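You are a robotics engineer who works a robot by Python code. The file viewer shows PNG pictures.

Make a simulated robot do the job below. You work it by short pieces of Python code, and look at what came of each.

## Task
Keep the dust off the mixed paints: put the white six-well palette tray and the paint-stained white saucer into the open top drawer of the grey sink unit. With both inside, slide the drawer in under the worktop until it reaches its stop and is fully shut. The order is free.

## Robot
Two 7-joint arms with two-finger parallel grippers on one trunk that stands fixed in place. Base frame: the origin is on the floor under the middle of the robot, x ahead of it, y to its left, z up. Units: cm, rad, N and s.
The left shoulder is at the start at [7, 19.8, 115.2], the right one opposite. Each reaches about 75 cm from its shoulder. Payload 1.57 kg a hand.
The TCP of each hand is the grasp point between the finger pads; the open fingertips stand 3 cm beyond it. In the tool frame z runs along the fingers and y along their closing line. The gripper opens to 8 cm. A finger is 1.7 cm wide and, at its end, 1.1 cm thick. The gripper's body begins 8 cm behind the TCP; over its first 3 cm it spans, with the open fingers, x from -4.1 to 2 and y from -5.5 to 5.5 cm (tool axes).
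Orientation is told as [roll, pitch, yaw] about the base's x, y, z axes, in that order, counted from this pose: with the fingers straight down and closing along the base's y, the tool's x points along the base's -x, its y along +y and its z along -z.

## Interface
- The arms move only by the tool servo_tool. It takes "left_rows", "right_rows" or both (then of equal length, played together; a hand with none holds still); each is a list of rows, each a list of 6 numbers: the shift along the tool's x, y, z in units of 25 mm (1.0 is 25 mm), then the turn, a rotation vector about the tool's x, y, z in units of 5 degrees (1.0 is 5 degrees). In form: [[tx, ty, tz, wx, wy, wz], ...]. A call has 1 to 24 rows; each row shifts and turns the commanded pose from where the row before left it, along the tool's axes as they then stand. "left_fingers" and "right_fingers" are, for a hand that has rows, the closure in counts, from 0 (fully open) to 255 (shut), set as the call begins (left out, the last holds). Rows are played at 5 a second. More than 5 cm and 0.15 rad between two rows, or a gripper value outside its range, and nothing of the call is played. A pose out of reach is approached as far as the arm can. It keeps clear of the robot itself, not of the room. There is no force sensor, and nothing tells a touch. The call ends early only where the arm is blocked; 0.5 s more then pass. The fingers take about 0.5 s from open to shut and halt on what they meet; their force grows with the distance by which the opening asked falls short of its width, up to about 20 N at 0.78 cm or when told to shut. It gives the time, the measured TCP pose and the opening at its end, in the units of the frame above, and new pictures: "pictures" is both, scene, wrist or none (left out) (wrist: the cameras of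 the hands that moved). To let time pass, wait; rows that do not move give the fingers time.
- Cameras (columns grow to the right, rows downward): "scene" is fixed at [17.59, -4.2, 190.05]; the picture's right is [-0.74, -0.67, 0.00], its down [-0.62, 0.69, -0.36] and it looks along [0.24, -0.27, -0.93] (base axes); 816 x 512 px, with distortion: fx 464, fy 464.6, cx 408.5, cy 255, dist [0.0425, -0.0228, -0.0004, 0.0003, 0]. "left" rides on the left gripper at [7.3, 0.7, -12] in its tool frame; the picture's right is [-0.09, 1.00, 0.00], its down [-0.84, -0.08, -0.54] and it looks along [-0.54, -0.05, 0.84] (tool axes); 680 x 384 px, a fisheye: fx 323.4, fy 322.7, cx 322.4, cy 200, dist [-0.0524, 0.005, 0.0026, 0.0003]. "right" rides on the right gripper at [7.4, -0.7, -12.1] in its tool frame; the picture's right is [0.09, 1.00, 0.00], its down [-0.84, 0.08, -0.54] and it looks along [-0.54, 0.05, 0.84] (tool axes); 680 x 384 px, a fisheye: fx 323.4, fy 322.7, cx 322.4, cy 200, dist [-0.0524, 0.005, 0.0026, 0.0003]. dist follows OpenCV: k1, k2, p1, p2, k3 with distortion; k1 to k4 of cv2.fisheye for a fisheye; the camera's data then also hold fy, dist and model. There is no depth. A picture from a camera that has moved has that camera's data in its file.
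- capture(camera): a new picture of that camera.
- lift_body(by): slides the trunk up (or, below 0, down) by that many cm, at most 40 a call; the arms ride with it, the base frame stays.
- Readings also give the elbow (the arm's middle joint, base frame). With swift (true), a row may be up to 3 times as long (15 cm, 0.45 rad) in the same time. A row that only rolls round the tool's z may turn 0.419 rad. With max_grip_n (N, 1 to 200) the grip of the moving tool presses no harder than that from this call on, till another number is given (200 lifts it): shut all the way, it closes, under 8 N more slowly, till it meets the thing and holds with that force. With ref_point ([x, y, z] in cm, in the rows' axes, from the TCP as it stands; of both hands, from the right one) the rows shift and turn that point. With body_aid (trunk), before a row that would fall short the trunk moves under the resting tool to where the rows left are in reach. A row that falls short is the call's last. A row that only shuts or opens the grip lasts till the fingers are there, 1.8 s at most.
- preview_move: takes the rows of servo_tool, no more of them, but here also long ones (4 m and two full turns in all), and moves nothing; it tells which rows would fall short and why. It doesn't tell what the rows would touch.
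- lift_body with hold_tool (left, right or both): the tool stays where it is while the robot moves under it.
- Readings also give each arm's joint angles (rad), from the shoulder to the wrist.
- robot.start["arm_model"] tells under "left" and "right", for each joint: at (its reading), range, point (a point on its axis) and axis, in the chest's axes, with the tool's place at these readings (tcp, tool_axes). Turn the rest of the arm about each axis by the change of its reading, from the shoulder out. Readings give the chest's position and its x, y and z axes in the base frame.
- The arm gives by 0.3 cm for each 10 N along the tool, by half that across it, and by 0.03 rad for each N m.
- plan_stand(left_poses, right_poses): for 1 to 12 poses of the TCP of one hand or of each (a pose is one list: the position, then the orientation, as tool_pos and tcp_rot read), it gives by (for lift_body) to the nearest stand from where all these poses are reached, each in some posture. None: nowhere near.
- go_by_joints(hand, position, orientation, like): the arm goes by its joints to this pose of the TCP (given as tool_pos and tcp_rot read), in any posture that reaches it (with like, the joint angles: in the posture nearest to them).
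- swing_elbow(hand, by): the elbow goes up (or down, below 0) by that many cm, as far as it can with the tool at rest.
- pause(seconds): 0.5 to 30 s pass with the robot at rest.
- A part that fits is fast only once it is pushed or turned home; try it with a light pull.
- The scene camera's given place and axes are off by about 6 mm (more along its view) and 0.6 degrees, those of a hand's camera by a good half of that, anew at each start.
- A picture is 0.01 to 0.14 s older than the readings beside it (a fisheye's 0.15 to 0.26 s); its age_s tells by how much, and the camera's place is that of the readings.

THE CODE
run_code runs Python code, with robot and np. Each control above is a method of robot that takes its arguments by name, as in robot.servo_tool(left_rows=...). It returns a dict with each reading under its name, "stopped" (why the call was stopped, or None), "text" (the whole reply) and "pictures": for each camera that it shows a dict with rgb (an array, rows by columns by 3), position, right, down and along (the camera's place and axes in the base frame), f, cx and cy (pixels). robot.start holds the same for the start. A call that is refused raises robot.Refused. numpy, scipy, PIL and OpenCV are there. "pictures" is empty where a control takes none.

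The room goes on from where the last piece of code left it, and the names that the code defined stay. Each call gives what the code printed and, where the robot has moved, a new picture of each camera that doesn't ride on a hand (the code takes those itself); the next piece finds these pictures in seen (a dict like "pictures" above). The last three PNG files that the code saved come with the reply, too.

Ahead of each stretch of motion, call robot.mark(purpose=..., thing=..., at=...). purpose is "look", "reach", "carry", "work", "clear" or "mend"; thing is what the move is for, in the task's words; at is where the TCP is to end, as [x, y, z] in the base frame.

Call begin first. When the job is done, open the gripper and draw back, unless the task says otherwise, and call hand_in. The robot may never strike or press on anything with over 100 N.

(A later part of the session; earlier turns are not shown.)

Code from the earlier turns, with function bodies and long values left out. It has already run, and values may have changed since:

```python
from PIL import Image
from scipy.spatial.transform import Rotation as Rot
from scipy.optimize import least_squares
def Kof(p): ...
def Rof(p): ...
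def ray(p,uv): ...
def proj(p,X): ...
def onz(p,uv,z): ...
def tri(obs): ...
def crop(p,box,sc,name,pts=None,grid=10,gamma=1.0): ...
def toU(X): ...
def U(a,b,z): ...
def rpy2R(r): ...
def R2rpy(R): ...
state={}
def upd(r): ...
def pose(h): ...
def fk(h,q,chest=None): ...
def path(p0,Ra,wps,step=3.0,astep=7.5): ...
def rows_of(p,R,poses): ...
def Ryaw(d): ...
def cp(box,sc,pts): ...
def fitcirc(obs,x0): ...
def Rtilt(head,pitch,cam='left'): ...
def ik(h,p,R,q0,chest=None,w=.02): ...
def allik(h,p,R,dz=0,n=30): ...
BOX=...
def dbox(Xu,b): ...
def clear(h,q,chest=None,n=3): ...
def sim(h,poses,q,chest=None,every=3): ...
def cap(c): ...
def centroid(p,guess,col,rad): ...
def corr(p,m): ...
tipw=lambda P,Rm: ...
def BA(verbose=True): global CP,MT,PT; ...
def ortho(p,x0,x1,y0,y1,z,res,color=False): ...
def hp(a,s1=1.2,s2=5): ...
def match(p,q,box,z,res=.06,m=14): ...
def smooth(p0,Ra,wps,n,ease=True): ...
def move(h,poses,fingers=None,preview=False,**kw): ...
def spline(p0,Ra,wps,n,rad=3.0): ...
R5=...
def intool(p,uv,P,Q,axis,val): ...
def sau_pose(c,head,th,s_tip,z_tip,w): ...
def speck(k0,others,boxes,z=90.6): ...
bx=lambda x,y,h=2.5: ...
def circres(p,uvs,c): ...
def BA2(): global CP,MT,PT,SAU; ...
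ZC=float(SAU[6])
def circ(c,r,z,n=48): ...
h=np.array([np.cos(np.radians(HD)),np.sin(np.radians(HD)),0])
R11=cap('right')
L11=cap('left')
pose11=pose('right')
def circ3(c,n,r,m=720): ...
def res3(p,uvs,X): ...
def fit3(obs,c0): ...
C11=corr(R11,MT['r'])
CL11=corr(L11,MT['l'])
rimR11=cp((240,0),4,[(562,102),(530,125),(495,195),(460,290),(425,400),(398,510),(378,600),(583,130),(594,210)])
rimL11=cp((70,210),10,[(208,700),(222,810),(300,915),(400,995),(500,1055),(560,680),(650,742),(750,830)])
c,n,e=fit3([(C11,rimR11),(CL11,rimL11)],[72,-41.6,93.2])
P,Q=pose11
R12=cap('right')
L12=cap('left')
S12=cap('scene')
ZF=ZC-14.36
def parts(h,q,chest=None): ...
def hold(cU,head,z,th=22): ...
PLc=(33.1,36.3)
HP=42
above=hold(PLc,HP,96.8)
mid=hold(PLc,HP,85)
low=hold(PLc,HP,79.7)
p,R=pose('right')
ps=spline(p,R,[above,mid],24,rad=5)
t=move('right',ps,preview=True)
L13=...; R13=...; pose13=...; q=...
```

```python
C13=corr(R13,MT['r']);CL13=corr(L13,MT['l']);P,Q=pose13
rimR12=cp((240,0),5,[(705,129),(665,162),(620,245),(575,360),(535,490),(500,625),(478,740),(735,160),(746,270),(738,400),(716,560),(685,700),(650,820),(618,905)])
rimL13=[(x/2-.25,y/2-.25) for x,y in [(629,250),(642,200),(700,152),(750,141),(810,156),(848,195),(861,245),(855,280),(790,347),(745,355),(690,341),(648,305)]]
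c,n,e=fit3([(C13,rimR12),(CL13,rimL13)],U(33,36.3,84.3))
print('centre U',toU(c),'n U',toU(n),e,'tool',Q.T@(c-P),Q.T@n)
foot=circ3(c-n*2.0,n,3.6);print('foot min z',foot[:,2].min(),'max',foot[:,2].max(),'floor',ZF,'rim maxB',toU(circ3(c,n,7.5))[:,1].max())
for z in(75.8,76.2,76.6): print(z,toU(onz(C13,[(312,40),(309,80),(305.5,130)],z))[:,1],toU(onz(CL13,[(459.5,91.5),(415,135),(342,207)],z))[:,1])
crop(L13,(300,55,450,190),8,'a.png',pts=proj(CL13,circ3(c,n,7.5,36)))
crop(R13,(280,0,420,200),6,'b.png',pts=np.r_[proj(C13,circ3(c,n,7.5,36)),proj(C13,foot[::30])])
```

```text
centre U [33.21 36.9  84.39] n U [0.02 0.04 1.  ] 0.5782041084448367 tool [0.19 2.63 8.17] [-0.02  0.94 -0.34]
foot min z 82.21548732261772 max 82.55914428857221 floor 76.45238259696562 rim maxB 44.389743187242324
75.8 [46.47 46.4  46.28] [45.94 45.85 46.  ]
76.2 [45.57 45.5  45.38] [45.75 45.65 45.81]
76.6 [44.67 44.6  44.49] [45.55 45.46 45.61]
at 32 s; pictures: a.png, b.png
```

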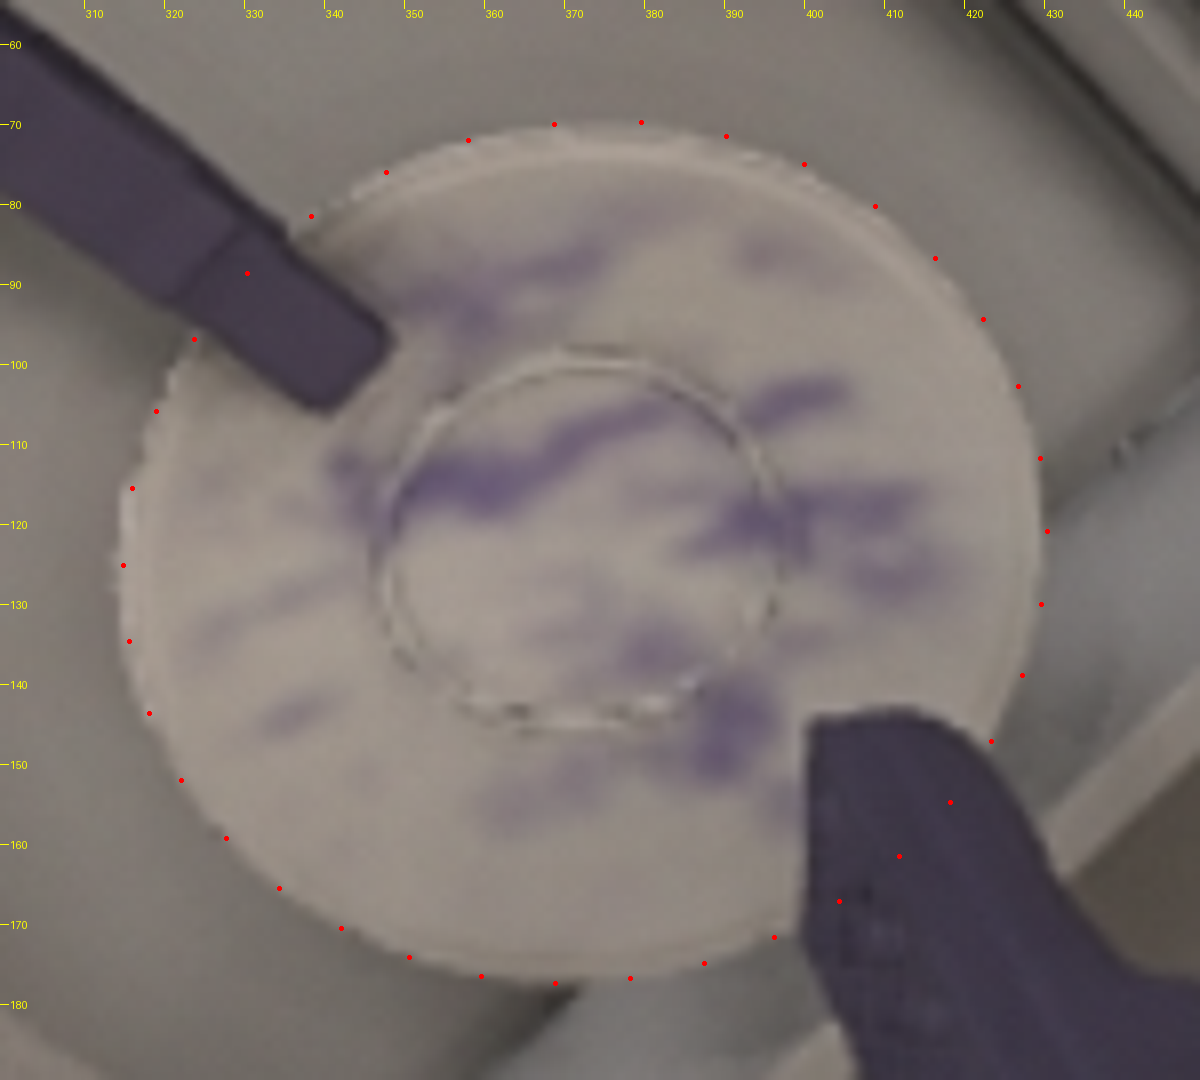

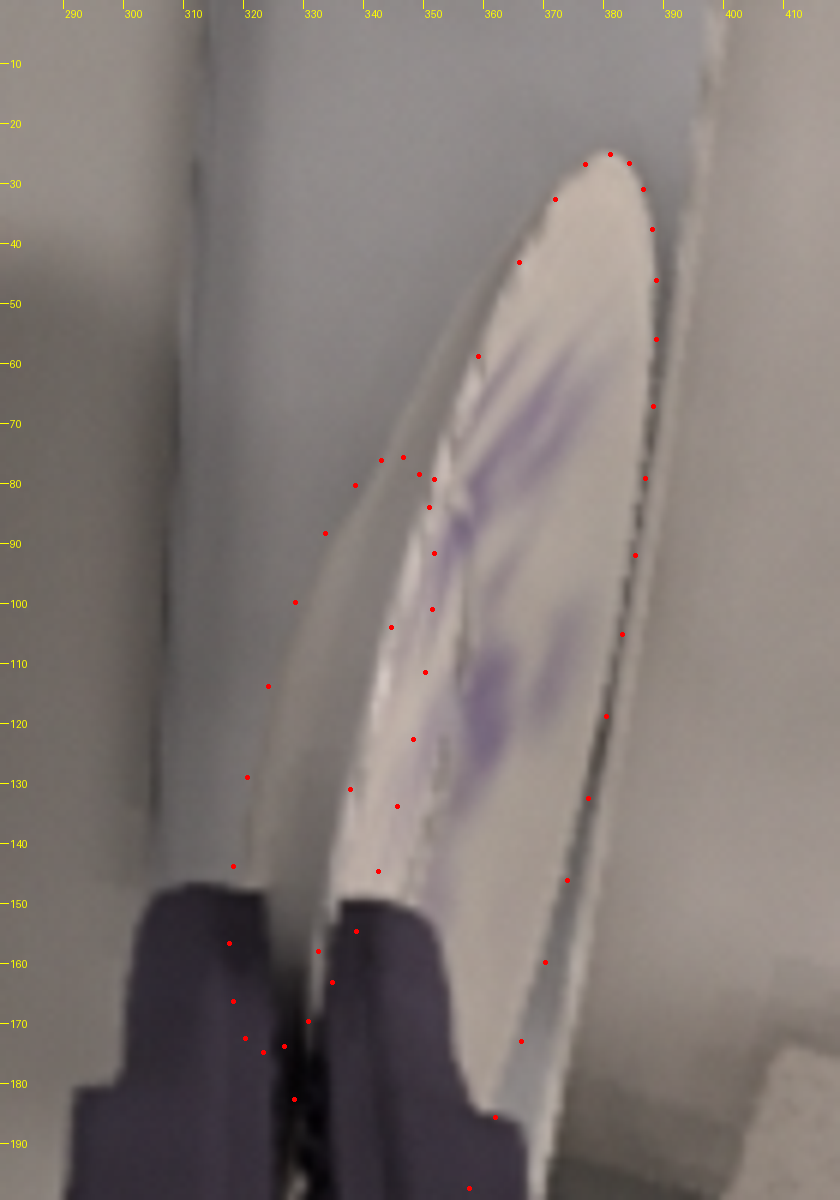

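```python
p,R=pose('right')
tgt=U(32.85,27.95,79.1)
robot.mark(purpose="carry",thing="paint-stained white saucer into the open top drawer",at=[float(x) for x in tgt])
ps=smooth(p,R,[(tgt,R)],9)
t=move('right',ps,preview=True);print(t)
if 'every row' in t:
    move('right',ps)
    R14=cap('right');L14=cap('left');S14=cap('scene');pose14=pose('right')
    crop(R14,(240,0,440,260),5,'a.png')
    crop(L14,(0,0,480,220),3,'b.png',grid=20)
    print(clear('right',np.array(state['right_joint angles']),n=6))
```

```text
every row is in reach
stopped None t 33.7 pos [42.96 -3.45 79.13] U [32.82 27.94 79.13] err [-0.03  0.01  0.03] rot err deg [ 0.23 -0.26  0.  ] w 0.27 
  q [0.176, 0.873, -0.85, 1.861, -2.784, 0.134, -1.213] elbU [ 35.14 -18.13  98.45] chest [0.27, -0.06, 115.2]
[(1.3, 'body', 'palette'), (1.5, 'cam', 'wallF'), (2.3, 'body', 'floor'), (2.3, 'wrist', 'top'), (2.9, 'cam', 'front'), (2.9, 'fore', 'top')]
at 34 s; pictures: scene, a.png, b.png
```

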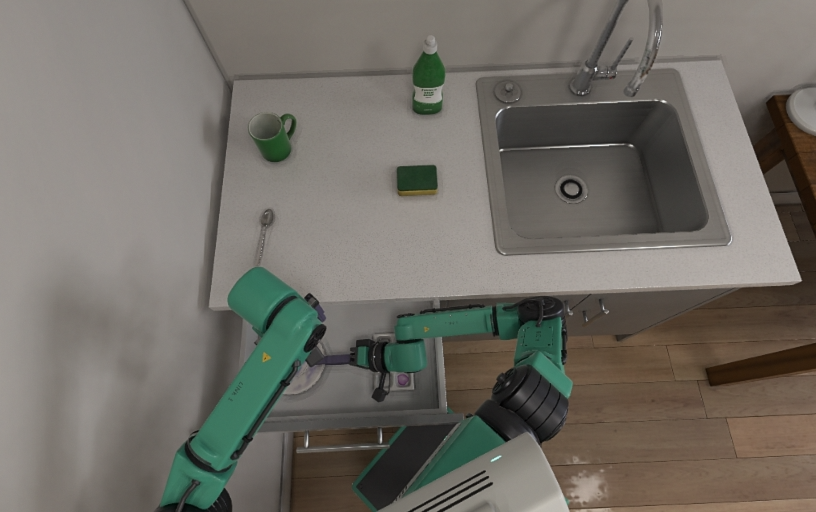

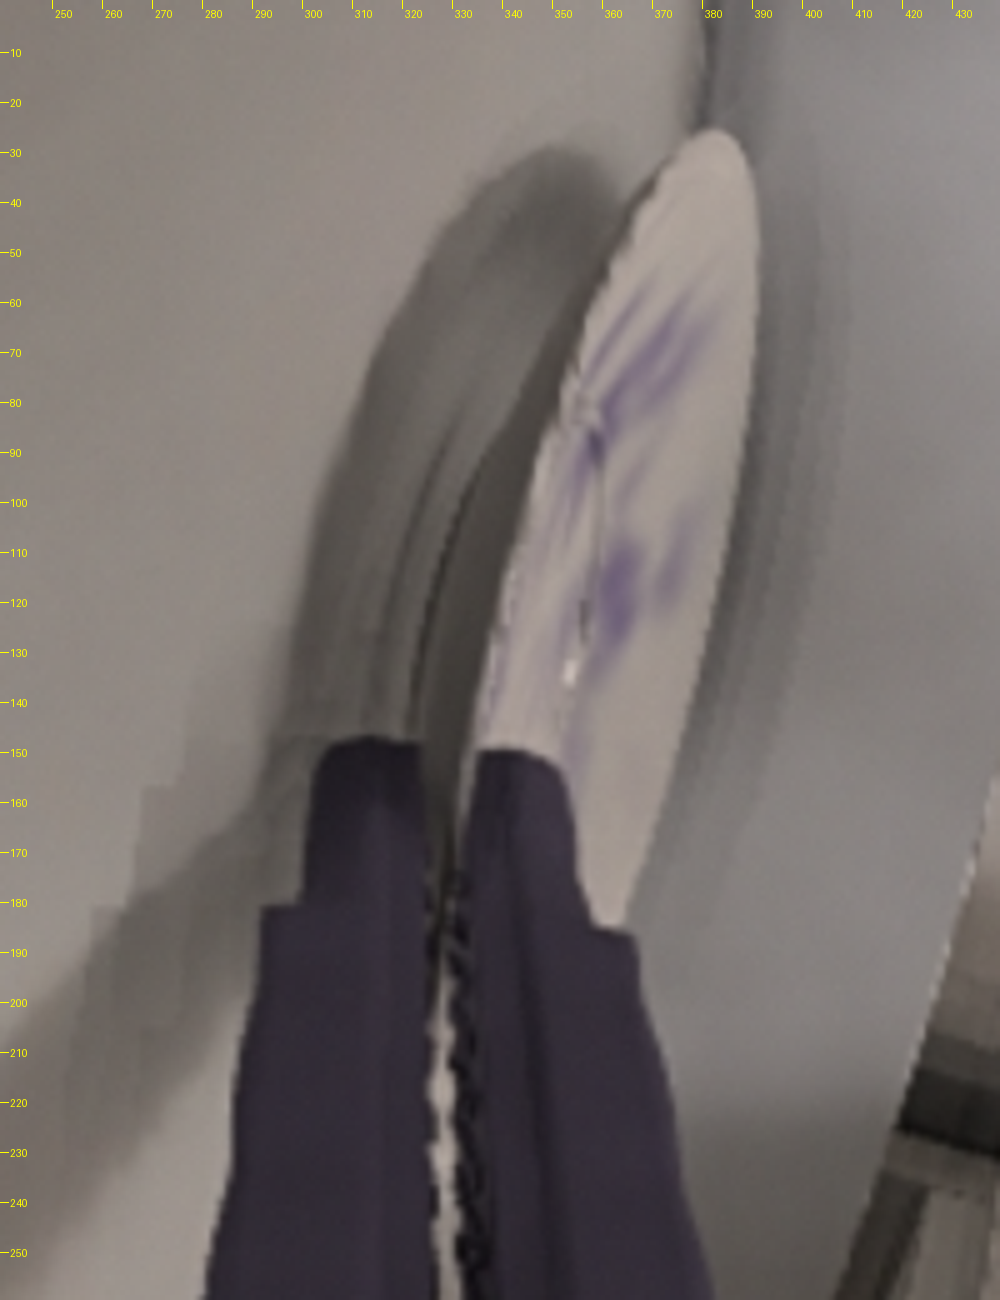

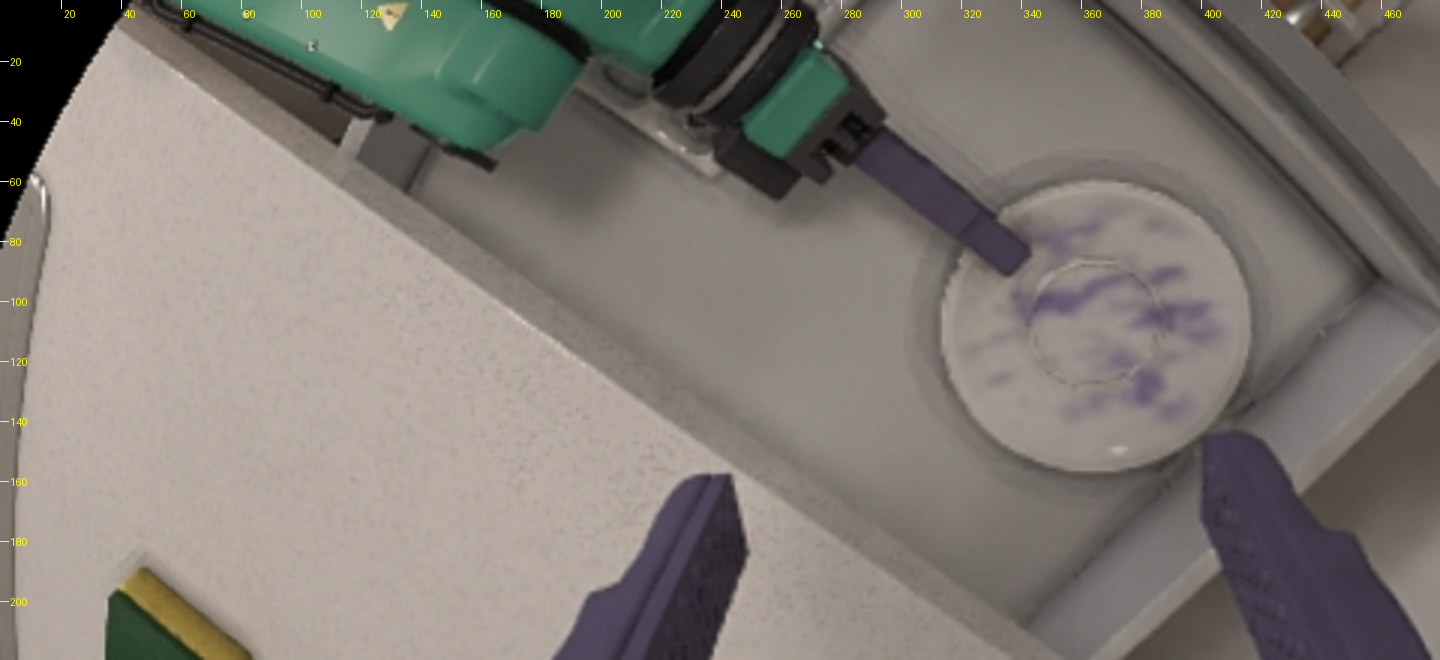

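```python
C5=corr(R5,MT['r']);CS=corr(S14,MT['s'])
# door handles and door plane seen from the scene camera and from R5
crop(S14,(430,280,640,350),7,'a.png',gamma=.7)
p,R=pose('left');ql=np.array(state['left_joint angles'])
def reach_ok(W):
    return robot.preview_move(left_rows=rows_of(p,R,[(np.array(a,float),b) for a,b in W]))['text'][:150]
for B in (24,28,32):
  for hd,pi,cam in [(-45,90,'down'),(-45,70,'down'),(-45,55,'down'),(-45,40,'down'),(-70,55,'down'),(-70,40,'down')]:
    Rr=Rtilt(hd,pi,cam)
    sol=[]
    for tip in (U(12,B,88),U(12.5,B,80)):
        tc=tip-Rr[:,2]*3
        q,e=ik('left',tc,Rr,np.array([.3,.8,-.9,2.3,1.5,-.5,1.]),w=.001);P=fk('left',q)[2]
        sol.append('e%.1f d%.0f %s elb%s'%(e,np.linalg.norm(P[5]-P[1]),q,toU(P[3]).round()))
    print(B,hd,pi,*sol)
```

```text
24 -45 90 e4.0 d28 [ 0.91  0.67 -1.19  2.49  1.33 -1.99  0.92] elb[ -6.  41. 103.] e0.8 d26 [ 0.24  0.63 -1.07  2.49  0.56 -1.99  0.57] elb[-14.  33.  94.]
24 -45 70 e4.6 d20 [-0.51 -0.38 -0.83  2.49 -0.73 -1.99 -0.59] elb[-8.  5. 95.] e1.6 d21 [-0.77 -0.38 -0.6   2.49 -0.49 -1.63 -0.73] elb[-11.   2.  97.]
24 -45 55 e8.5 d20 [-0.59 -0.38 -0.82  2.49 -0.68 -1.81 -0.58] elb[-9.  3. 96.] e2.5 d20 [ 1.17  1.38 -2.55  2.49 -0.6  -0.67  1.4 ] elb[-23.  40. 111.]
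24 -45 40 e3.6 d18 [ 0.21  1.78 -1.4   2.49 -1.56 -0.32  2.37] elb[-27.  37. 118.] e0.0 d21 [-0.17  1.51 -1.24  2.4  -1.11 -0.49  1.72] elb[-26.  37. 111.]
24 -70 55 e8.4 d28 [ 2.18  1.39 -2.55  2.49  1.93 -0.75 -0.57] elb[-22.  41. 117.] e2.8 d23 [ 1.33  1.45 -2.55  2.49 -0.06 -0.36  0.63] elb[-24.  39. 112.]
24 -70 40 e4.8 d25 [-0.25  1.9  -0.37  2.49  2.84 -0.32 -1.71] elb[-23.  39. 122.] e0.1 d24 [ 1.31  1.62 -2.55  2.43 -0.15 -0.03  0.59] elb[-27.  37. 113.]
28 -45 90 e3.1 d28 [ 0.79  0.79 -1.02  2.49  1.3  -1.99  0.74] elb[-10.  41. 103.] e0.0 d26 [ 0.17  0.68 -0.89  2.49  0.6  -1.97  0.43] elb[-15.  33.  95.]
28 -45 70 e7.7 d27 [ 0.15  0.56 -0.52  2.49  0.82 -1.99  0.23] elb[-14.  32.  94.] e1.1 d22 [-0.58 -0.38 -0.4   2.49 -0.32 -1.76 -0.8 ] elb[-9.  4. 95.]
28 -45 55 e7.9 d22 [-0.3  -0.38 -0.37  2.49 -0.24 -1.99 -0.73] elb[-5.  9. 93.] e2.0 d21 [ 1.29  1.51 -2.55  2.49 -0.4  -0.53  1.22] elb[-25.  38. 112.]
28 -45 40 e2.0 d18 [-0.22  2.03 -0.81  2.49 -1.57 -0.36  2.7 ] elb[-23.  38. 124.] e0.0 d22 [ 0.01  1.6  -1.27  2.33 -1.21 -0.35  1.98] elb[-26.  37. 113.]
28 -70 55 e4.2 d25 [-0.42  2.37  0.05  2.49  2.84 -0.27 -1.24] elb[-14.  38. 130.] e2.7 d25 [ 1.5   1.49 -2.55  2.49  0.45 -0.38  0.22] elb[-24.  39. 113.]
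28 -70 40 e2.6 d25 [-0.09  1.98 -0.46  2.49  2.84 -0.33 -1.65] elb[-23.  38. 124.] e0.0 d26 [-0.04  1.68 -1.07  2.49  0.7  -0.03 -0.09] elb[-26.  38. 115.]
32 -45 90 e1.8 d28 [ 0.64  0.87 -0.84  2.49  1.24 -1.99  0.57] elb[-13.  40. 102.] e0.0 d28 [ 0.69  1.02 -1.24  2.47  0.96 -1.63  0.57] elb[-16.  41. 104.]
32 -45 70 e5.8 d27 [ 0.06  0.56 -0.29  2.49  0.86 -1.99  0.07] elb[-15.  31.  94.] e0.0 d23 [-0.44 -0.32 -0.22  2.49 -0.15 -1.83 -0.82] elb[-8.  8. 93.]
32 -45 55 e5.9 d25 [-0.39  2.43 -0.02  2.49  2.84 -0.09 -0.91] elb[-14.  38. 132.] e0.0 d22 [-0.72  1.87 -0.4   2.49 -0.31 -0.43  1.41] elb[-22.  40. 118.]
32 -45 40 e6.6 d27 [-0.23 -0.38  0.51  2.49  0.83 -1.99 -1.07] elb[-6. 11. 92.] e0.0 d24 [ 0.05  1.66 -1.12  2.24 -1.52 -0.19  2.44] elb[-26.  38. 115.]
32 -70 55 e1.9 d25 [-0.31  2.37 -0.05  2.49  2.84 -0.26 -1.28] elb[-16.  37. 131.] e0.0 d26 [-0.63  1.94 -0.32  2.49  0.63 -0.17  0.29] elb[-21.  41. 120.]
32 -70 40 e0.3 d25 [ 0.01  2.04 -0.5   2.49  2.84 -0.32 -1.6 ] elb[-24.  37. 125.] e0.0 d29 [ 0.35  1.66 -1.14  2.43  1.87 -0.26 -1.04] elb[-26.  38. 115.]
at 34 s; pictures: a.png
```

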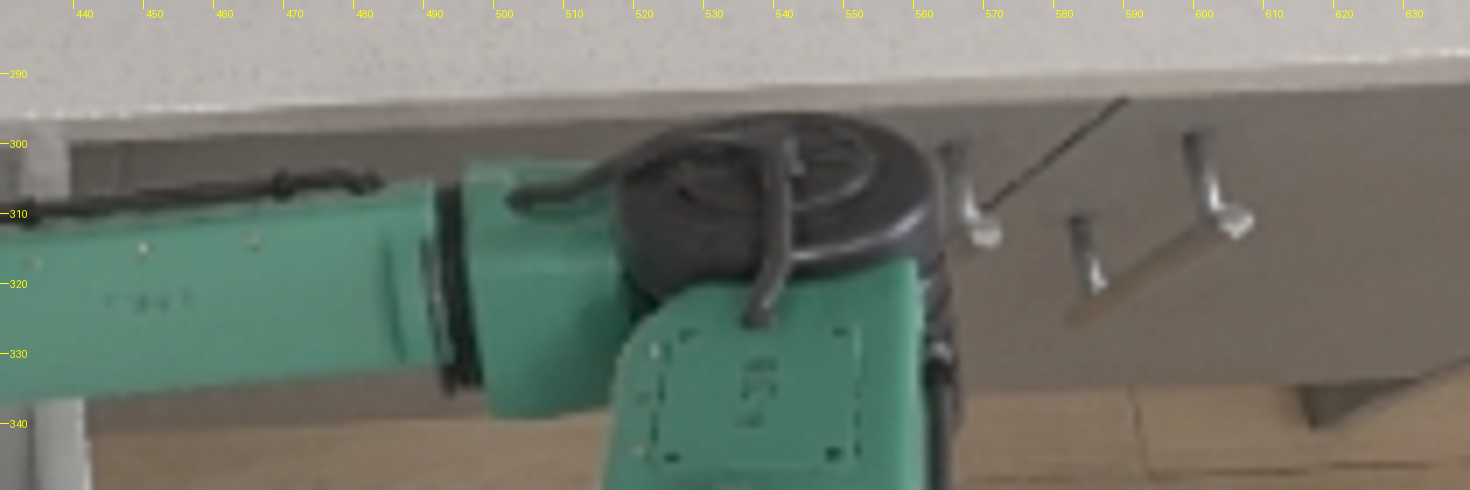

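```python
o=tri([(CS,(565.3,300.8)),(C5,(29.5,212))]);print('post1',toU(o[0]),o[1])
o=tri([(CS,(599.5,299.3)),(C5,(2.5,206.5))]);print('post2',toU(o[0]),o[1])
o=tri([(CS,(583.3,311)),(C5,(41.5,167))]);print('post3',toU(o[0]),o[1])
p,R=pose('right');q0=np.array(state['right_joint angles'])
hp_=np.array([np.cos(np.radians(HP)),np.sin(np.radians(HP)),0])
def tipP(a,b,z,R): return U(a,b,z)-R[:,2]*3,R
W0=[(p-hp_*3.2+[0,0,1.0],R),(p-hp_*4+[0,0,12],R)]
def leftgap(q):
    A_=parts('right',q);pl,Rl=pose('left');B_=parts('left',np.array(state['left_joint angles']))
    B_['f1']=(pl+Rl@[0,4.6,2.5],pl+Rl@[0,4.6,-8],1);B_['f2']=(pl+Rl@[0,-4.6,2.5],pl+Rl@[0,-4.6,-8],1)
    s=np.linspace(0,1,10)[:,None];out=[]
    for k,(a,b,r) in A_.items():
        for k2,(c,d,r2) in B_.items():
            out.append((round(float(np.linalg.norm((a+s*(b-a))[:,None]-(c+s*(d-c))[None],axis=2).min()-r-r2),1),k,k2))
    return min(out)
for cam in('left','down'):
  for hd,p1,p2,B in[(-45,60,45,24),(-30,60,45,24),(-20,55,42,24),(-45,65,45,20),(-15,50,40,26)]:
    Ra=Rtilt(hd,p1,cam);Rb=Rtilt(hd,p2,cam)
    W=W0+[tipP(16,B,91,Ra),tipP(16.5,B,83,Ra),tipP(45.8,B,82.5,Rb)]
    t=robot.preview_move(right_rows=rows_of(p,R,W))['text']
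    q=q0;g=[];em=0
    for a,b in path(p,R,W,step=4,astep=10):
        q,e=ik('right',a,b,q);em=max(em,e);g.append(leftgap(q))
    print(cam,hd,p1,p2,B,t[:170],'| e%.1f'%em,min(g),q)
```

```text
post1 [ 47.45 -34.3   67.64] [array([-0.4, -0.6]), array([-0.5, -0.9])]
post2 [ 47.38 -43.55  67.73] [array([-0.3, -0.4]), array([-0.3, -0.7])]
post3 [ 47.21 -43.83  54.65] [array([0.2, 0.4]), array([0.2, 0.5])]
left -45 60 45 24 right hand would fall short: row 3, 4, 5 (row 3: the arm would meet the robot's body; short by 11.8 cm and 1.047 rad; another posture of the arm reaches the last pose; wi | e20.2 (6.5, 'wrist', 'f2') [ 0.51  0.36 -1.11  1.78 -0.17 -1.88 -2.98]
left -30 60 45 24 right hand would fall short: row 3, 4, 5 (row 3: joint 4, 7 at its end (1 is at the shoulder); short by 13.4 cm and 1.03 rad; another posture of the arm reaches the last  | e17.8 (11.6, 'body', 'f2') [-0.41 -0.38  0.26  2.13 -2.84  0.75 -1.87]
left -20 55 42 24 right hand would fall short: row 3, 4, 5 (row 3: joint 4, 7 at its end (1 is at the shoulder); short by 13.2 cm and 0.873 rad; another posture of the arm reaches the last | e16.0 (10.1, 'wrist', 'upper') [-0.48 -0.38 -0.09  1.71 -1.92 -0.32 -2.98]
left -45 65 45 20 right hand would fall short: row 3, 4, 5 (row 3: joint 4 at its end (1 is at the shoulder); short by 15.2 cm and 1.379 rad; another posture of the arm reaches the last po | e19.7 (11.6, 'body', 'f2') [-0.51 -0.38  0.3   2.24 -2.84  0.74 -1.68]
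left -15 50 40 26 right hand would fall short: row 3, 4, 5 (row 3: the arm would meet the robot's body; short by 10.7 cm and 0.646 rad; another posture of the arm reaches the last pose; wi | e11.4 (7.5, 'wrist', 'upper') [-0.44 -0.38 -0.05  1.69 -1.98 -0.2  -2.98]
down -45 60 45 24 right hand would fall short: row 5 (row 5: the arm would meet the other arm; short by 4.6 cm and 0.035 rad; another posture of the arm reaches the last pose; with body_ai | e0.3 (-0.8, 'fore', 'f2') [ 1.64  0.37 -2.06  1.64 -2.22  1.53 -0.93]
down -30 60 45 24 every row is in reach | e0.2 (1.2, 'wrist', 'upper') [ 1.65  0.53 -2.06  1.84 -2.39  1.43 -1.07]
down -20 55 42 24 right hand would fall short: row 3, 4 (row 3: joint 4 at its end (1 is at the shoulder); short by 13.1 cm and 0.908 rad; another posture of the arm reaches the last pose; | e0.5 (1.2, 'wrist', 'upper') [ 1.81  0.49 -2.28  1.95 -2.46  1.28 -0.99]
down -45 65 45 20 right hand would fall short: row 3 (row 3: joint 4 at its end (1 is at the shoulder); short by 14.0 cm and 0.942 rad; another posture of the arm reaches the last pose; wi | e0.6 (0.8, 'fore', 'f2') [ 1.86  0.32 -2.34  1.79 -2.07  1.37 -0.74]
down -15 50 40 26 right hand would fall short: row 3, 4 (row 3: joint 4 at its end (1 is at the shoulder); short by 12.8 cm and 0.89 rad; another posture of the arm reaches the last pose;  | e0.3 (0.9, 'wrist', 'upper') [ 1.74  0.53 -2.21  1.94 -2.56  1.27 -1.07]
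at 34 s; pictures: scene
```

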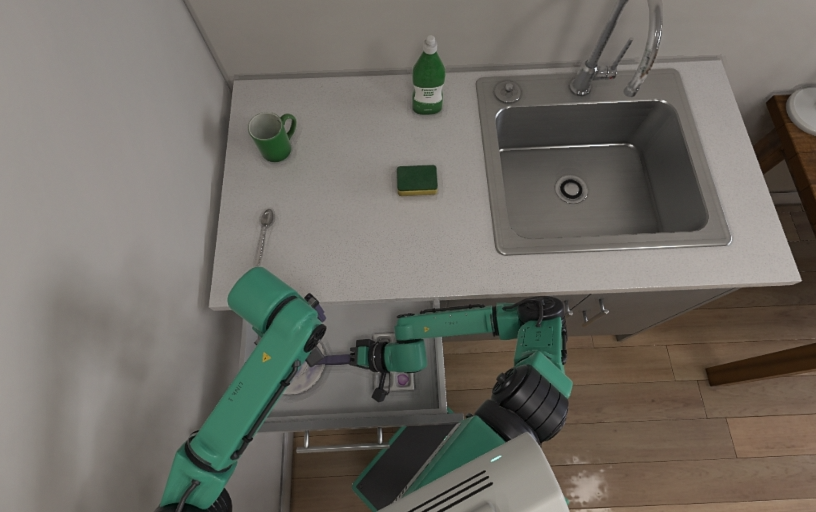

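```python
ZH=79.9
def pushP(Abar,B,pitch,hd=-45,gap=0,dz=0):
    R=Rtilt(hd,pitch,'down')   # finger's -x side against the bar, 1.6 cm behind the tips
    return U(Abar-gap,B,ZH+dz)+R[:,0]*(0.6+0.85)-R[:,2]*1.4,R
for B,hd,p1,p2 in[(22,-45,85,50),(20,-45,85,50),(22,-45,75,50),(22,-35,75,50),(20,-45,80,45),(23,-45,80,45)]:
    up=pushP(13.7,B,88,hd,gap=.5,dz=10.5)
    W=[W0[0],(p-hp_*3.8+[0,0,8.5],R),(U(22,20,93.5),Rot.from_rotvec(.6*Rot.from_matrix(up[1]@R.T).as_rotvec()).as_matrix()@R),up,pushP(13.7,B,p1,hd,gap=1.5),pushP(28,B,(p1+p2)/2-4,hd),pushP(43.4,B,p2,hd)]
    PS=path(p,R,W,step=4,astep=10)
    t=robot.preview_move(right_rows=rows_of(p,R,PS[:24] if len(PS)<=24 else W))['text']
    q=q0;g=[];em=0;cl=[]
    for a,b in PS:
        q,e=ik('right',a,b,q);em=max(em,e);g.append(leftgap(q));cl.append(clear('right',q,n=1)[0])
    print(B,hd,p1,p2,len(PS),t[:170],'| e%.1f'%em,min(g),g[-1],min(cl[2:]),q)
```

```text
22 -45 85 50 22 every row is in reach | e0.1 (4.4, 'fore', 'f2') (4.4, 'fore', 'f2') (-1.0, 'cam', 'front') [ 1.23  0.53 -1.69  1.71 -2.53  1.66 -1.07]
20 -45 85 50 22 every row is in reach | e0.1 (5.0, 'wrist', 'f2') (5.0, 'wrist', 'f2') (-1.0, 'cam', 'front') [ 1.23  0.6  -1.72  1.79 -2.54  1.66 -1.04]
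22 -45 75 50 22 every row is in reach | e0.1 (4.3, 'fore', 'f2') (4.3, 'fore', 'f2') (-1.3, 'cam', 'front') [ 1.27  0.52 -1.74  1.7  -2.5   1.64 -1.04]
22 -35 75 50 22 every row is in reach | e0.0 (4.9, 'wrist', 'f2') (4.9, 'wrist', 'f2') (-1.3, 'cam', 'front') [ 1.27  0.61 -1.75  1.82 -2.57  1.56 -1.15]
20 -45 80 45 22 every row is in reach | e0.1 (5.9, 'wrist', 'cam') (6.3, 'fore', 'f2') (-1.6, 'cam', 'front') [ 1.27  0.53 -1.81  1.78 -2.58  1.7  -0.96]
23 -45 80 45 22 every row is in reach | e0.1 (5.0, 'fore', 'f2') (5.0, 'fore', 'f2') (-1.6, 'cam', 'front') [ 1.26  0.44 -1.77  1.65 -2.57  1.69 -1.01]
at 34 s; pictures: scene
```

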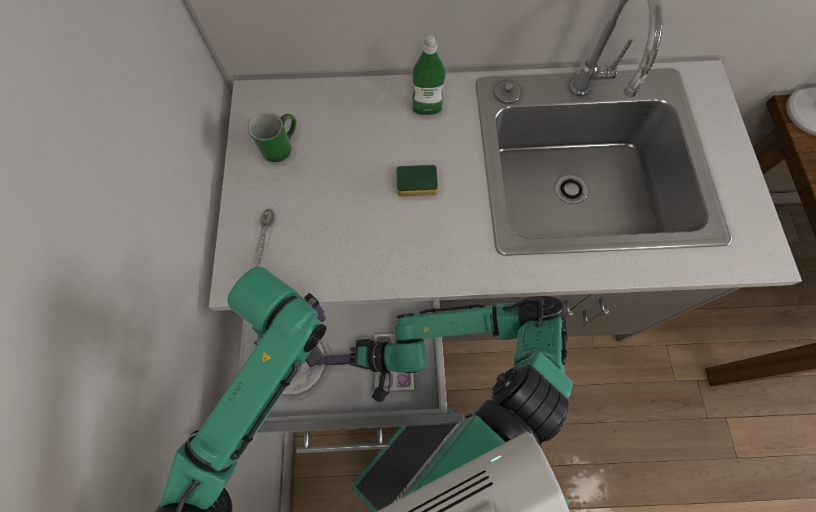

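```python
p,R=pose('right')
end=p-hp_*4.2+[0,0,8.5]
robot.mark(purpose="clear",thing="paint-stained white saucer",at=[float(x) for x in end])
p1=p+[0,0,.12]
ps=[(p,R),(p+[0,0,.06],R),(p1,R)]+spline(p1,R,[(p-hp_*3.7+[0,0,1.1],R),(end,R)],10,rad=1.0)
t=move('right',ps,preview=True);print(t,[toU(a).round(1).tolist() for a,b in ps])
if 'every row' in t:
    move('right',ps,fingers=210)
    R15=cap('right');L15=cap('left');pose15=pose('right')
    Image.fromarray(R15['rgb']).resize((1360,768),Image.LANCZOS).save('r.png')
    Image.fromarray(L15['rgb']).resize((1360,768),Image.LANCZOS).save('l.png')
```

```text
every row is in reach [[32.8, 27.9, 79.1], [32.8, 27.9, 79.2], [32.8, 27.9, 79.2], [32.8, 27.6, 79.3], [32.8, 26.8, 79.6], [32.7, 25.5, 79.9], [32.6, 24.3, 80.5], [32.6, 24.1, 82.0], [32.6, 24.0, 83.6], [32.6, 23.9, 85.1], [32.6, 23.8, 86.4], [32.6, 23.8, 87.3], [32.6, 23.7, 87.6]]
stopped None t 37.6 pos [39.8  -6.21 87.49] U [32.53 23.75 87.49] err [-0.04  0.05 -0.14] rot err deg [ 0.06  0.44 -0.17] w 1.43 
  q [-0.178, 1.044, -0.426, 2.189, -2.4, 0.257, -1.525] elbU [ 33.66 -23.79 101.46] chest [0.28, -0.07, 115.2]
at 38 s; pictures: scene, r.png, l.png
```

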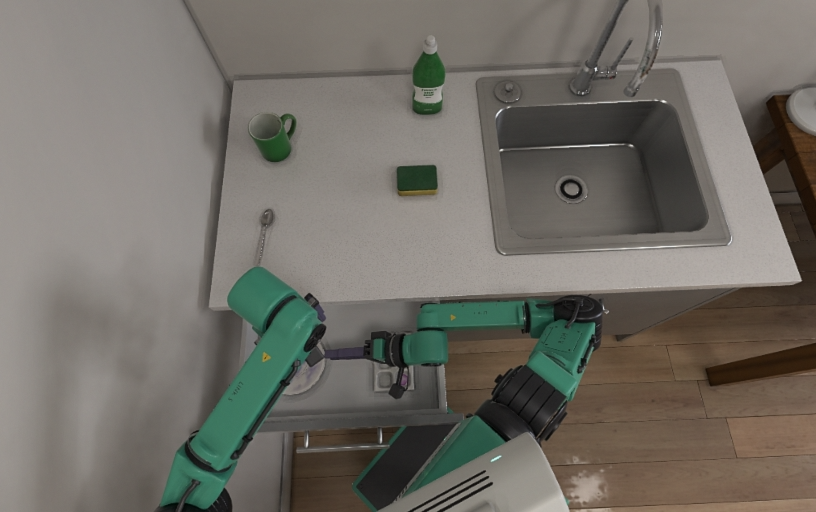

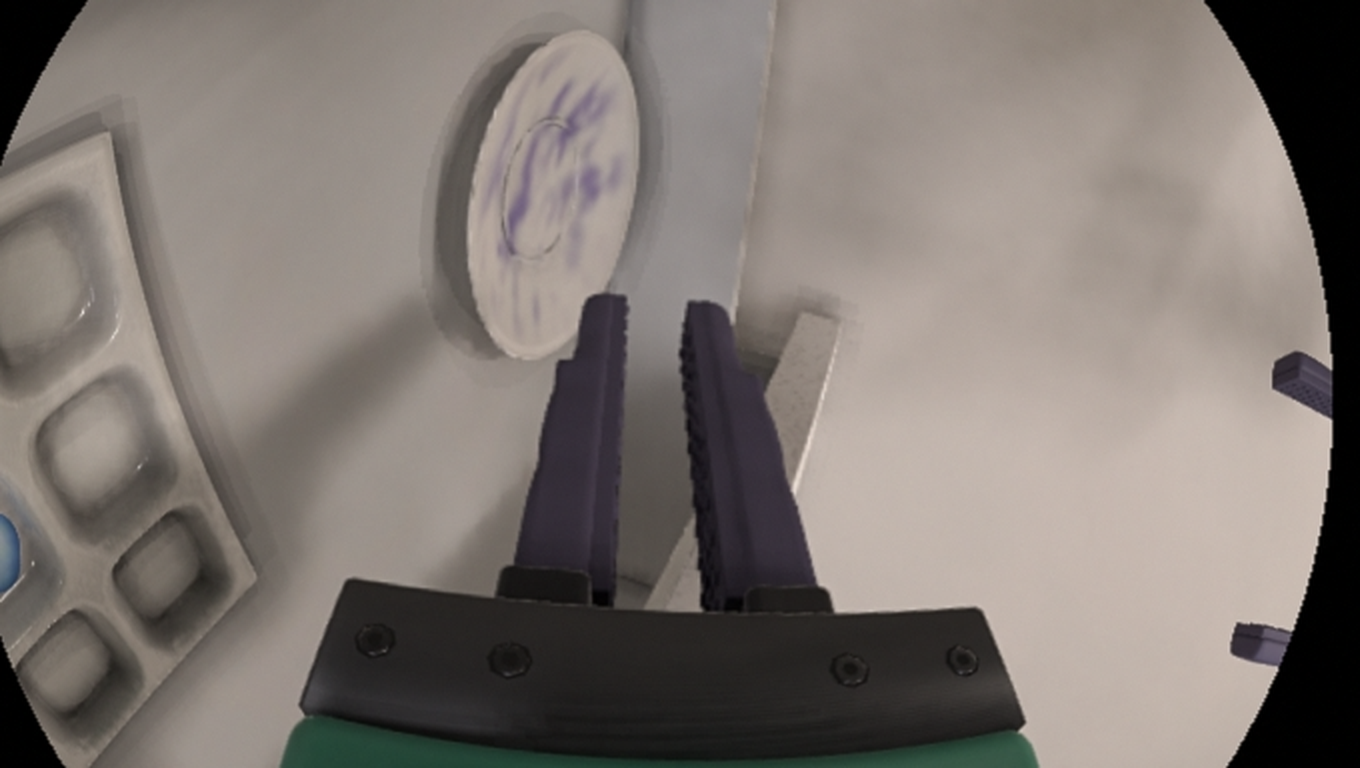

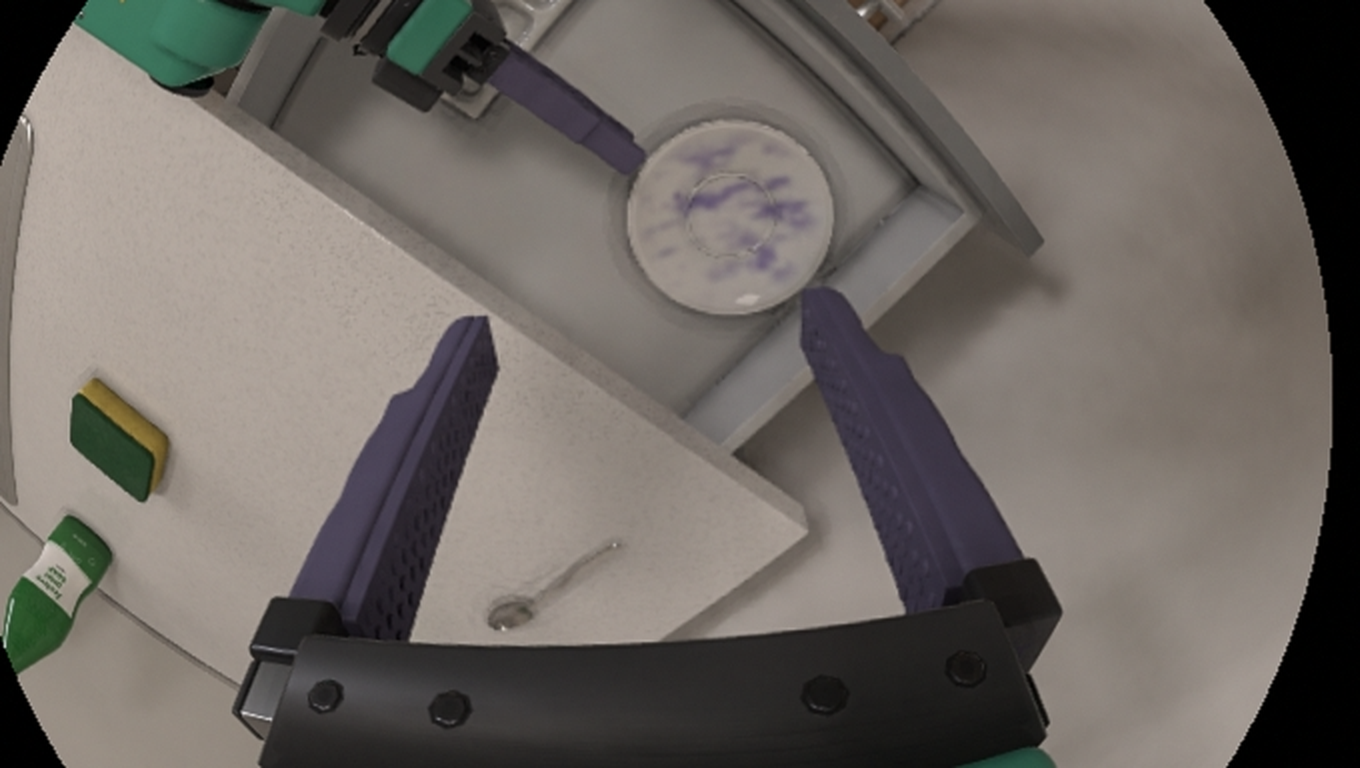

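```python
p,R=pose('right');q0=np.array(state['right_joint angles'])
BH=21.5
up=pushP(13.7,BH,87,gap=1.2,dz=12.2);st=pushP(13.7,BH,85,gap=1.6)
rv=Rot.from_matrix(up[1]@R.T).as_rotvec()
W=[(U(26,21.5,92.5),Rot.from_rotvec(.55*rv).as_matrix()@R),up,st]
ps=spline(p,R,W,19,rad=4)
pushps=path(*st,[pushP(43.4,BH,48)],step=6,astep=10)
t=move('right',ps,preview=True);print(t,move('right',ps+pushps[1::2]+[pushps[-1]],preview=True))
q=q0
for a,b in ps:
    q,e=ik('right',a,b,q);tip=toU(a+b[:,2]*3)
    print(tip,'tipgap %.1f %.1f'%(dbox(tip,BOX['front'])-1.1,np.hypot(tip[0]-13.7,tip[2]-79.9)-1.5),'e%.1f'%e,q,leftgap(q),clear('right',q,n=1))
rw=np.array(rows_of(p,R,ps));print(np.linalg.norm(rw[:,:3],axis=1).max()*2.5,np.linalg.norm(rw[:,3:],axis=1).max()*5)
if t.startswith('every row'):
    robot.mark(purpose="reach",thing="handle of the open top drawer",at=[float(x) for x in st[0]])
    move('right',ps,fingers=252)
    R16=cap('right');L16=cap('left');S16=cap('scene');pose16=pose('right')
    Image.fromarray(R16['rgb']).resize((1360,768),Image.LANCZOS).save('r.png')
    Image.fromarray(L16['rgb']).resize((1360,768),Image.LANCZOS).save('l.png')
```

```text
every row is in reach every row is in reach
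[32.42 26.4  86.49] tipgap 11.9 18.3 e0.0 [-0.18  1.04 -0.41  2.21 -2.4   0.3  -1.52] (14.3, 'body', 'f2') [(4.5, 'wrist', 'top')]
[31.8  26.11 86.79] tipgap 11.3 17.9 e0.0 [-0.18  1.03 -0.38  2.26 -2.41  0.43 -1.49] (13.5, 'body', 'f2') [(6.3, 'wrist', 'top')]
[30.83 25.64 87.28] tipgap 10.4 17.2 e0.0 [-0.13  1.01 -0.36  2.34 -2.42  0.64 -1.45] (12.4, 'body', 'f2') [(7.5, 'fore1', 'top')]
[29.69 25.05 87.88] tipgap 9.3 16.4 e0.0 [-0.04  0.96 -0.38  2.4  -2.42  0.89 -1.41] (11.2, 'body', 'f2') [(6.8, 'elbow', 'top')]
[28.55 24.42 88.5 ] tipgap 8.3 15.7 e0.0 [ 0.08  0.88 -0.42  2.44 -2.41  1.15 -1.39] (10.3, 'body', 'f2') [(5.6, 'elbow', 'top')]
[27.41 23.78 89.15] tipgap 7.3 15.0 e0.0 [ 0.22  0.78 -0.48  2.45 -2.4   1.4  -1.36] (9.7, 'body', 'f2') [(4.5, 'elbow', 'top')]
[26.03 23.18 89.72] tipgap 6.3 14.3 e0.0 [ 0.35  0.67 -0.55  2.43 -2.4   1.64 -1.31] (9.1, 'wrist', 'f2') [(3.7, 'elbow', 'top')]
[23.84 22.81 89.94] tipgap 4.5 12.8 e0.0 [ 0.45  0.53 -0.65  2.4  -2.44  1.83 -1.25] (8.3, 'wrist', 'f2') [(3.6, 'elbow', 'top')]
[21.26 22.55 90.  ] tipgap 2.9 11.1 e0.0 [ 0.54  0.4  -0.76  2.35 -2.46  1.99 -1.18] (6.3, 'wrist', 'cam') [(4.2, 'elbow', 'top')]
[18.66 22.29 90.07] tipgap 2.5 9.8 e0.0 [ 0.8   0.36 -0.98  2.25 -2.3   1.99 -0.94] (5.2, 'wrist', 'cam') [(4.9, 'elbow', 'top')]
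[16.06 22.02 90.17] tipgap 2.8 9.0 e0.0 [ 0.96  0.26 -1.13  2.14 -2.16  1.99 -0.79] (6.3, 'wrist', 'cam') [(7.0, 'elbow', 'top')]
[13.49 21.75 90.27] tipgap 4.3 8.9 e0.0 [ 1.06  0.14 -1.23  2.02 -2.06  1.99 -0.69] (7.6, 'fore1', 'f2') [(9.2, 'elbow', 'top')]
[11.58 21.55 89.66] tipgap 5.5 8.5 e0.0 [ 1.09  0.05 -1.29  1.93 -2.02  1.99 -0.65] (6.4, 'neck', 'upper') [(10.3, 'elbow', 'top')]
[11.06 21.5  87.55] tipgap 5.3 6.6 e0.0 [ 1.06  0.05 -1.34  1.9  -2.05  1.95 -0.65] (6.6, 'neck', 'upper') [(10.0, 'elbow', 'top')]
[10.98 21.5  84.95] tipgap 5.3 4.2 e0.0 [ 1.03  0.06 -1.4   1.89 -2.1   1.9  -0.66] (7.8, 'neck', 'upper') [(9.4, 'elbow', 'top')]
[10.91 21.5  82.35] tipgap 5.4 2.2 e0.0 [ 1.    0.07 -1.45  1.86 -2.16  1.84 -0.68] (9.3, 'neck', 'upper') [(8.2, 'body', 'front')]
[10.85 21.5  80.16] tipgap 5.5 1.4 e0.0 [ 0.97  0.08 -1.5   1.83 -2.2   1.79 -0.69] (10.2, 'fore1', 'f2') [(6.6, 'body', 'front')]
[10.81 21.5  78.77] tipgap 5.5 1.6 e0.0 [ 0.96  0.08 -1.52  1.81 -2.22  1.76 -0.69] (10.8, 'fore1', 'f2') [(5.7, 'body', 'front')]
[10.79 21.5  78.18] tipgap 5.5 1.9 e0.0 [ 0.95  0.08 -1.53  1.8  -2.24  1.75 -0.7 ] (11.0, 'fore1', 'f2') [(5.4, 'body', 'front')]
2.6055944692154953 6.505437351492798
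stopped None t 41.9 pos [22.72  7.84 81.1 ] U [10.52 21.61 81.1 ] err [ 0.07  0.09 -0.07] rot err deg [-0.15  0.25 -0.06] w 0.0 
  q [1.124, 0.049, -1.663, 1.777, -2.079, 1.63, -0.604] elbU [ 33.86   7.85 103.91] chest [0.27, 0.04, 115.07]
at 42 s; pictures: scene, r.png, l.png
```

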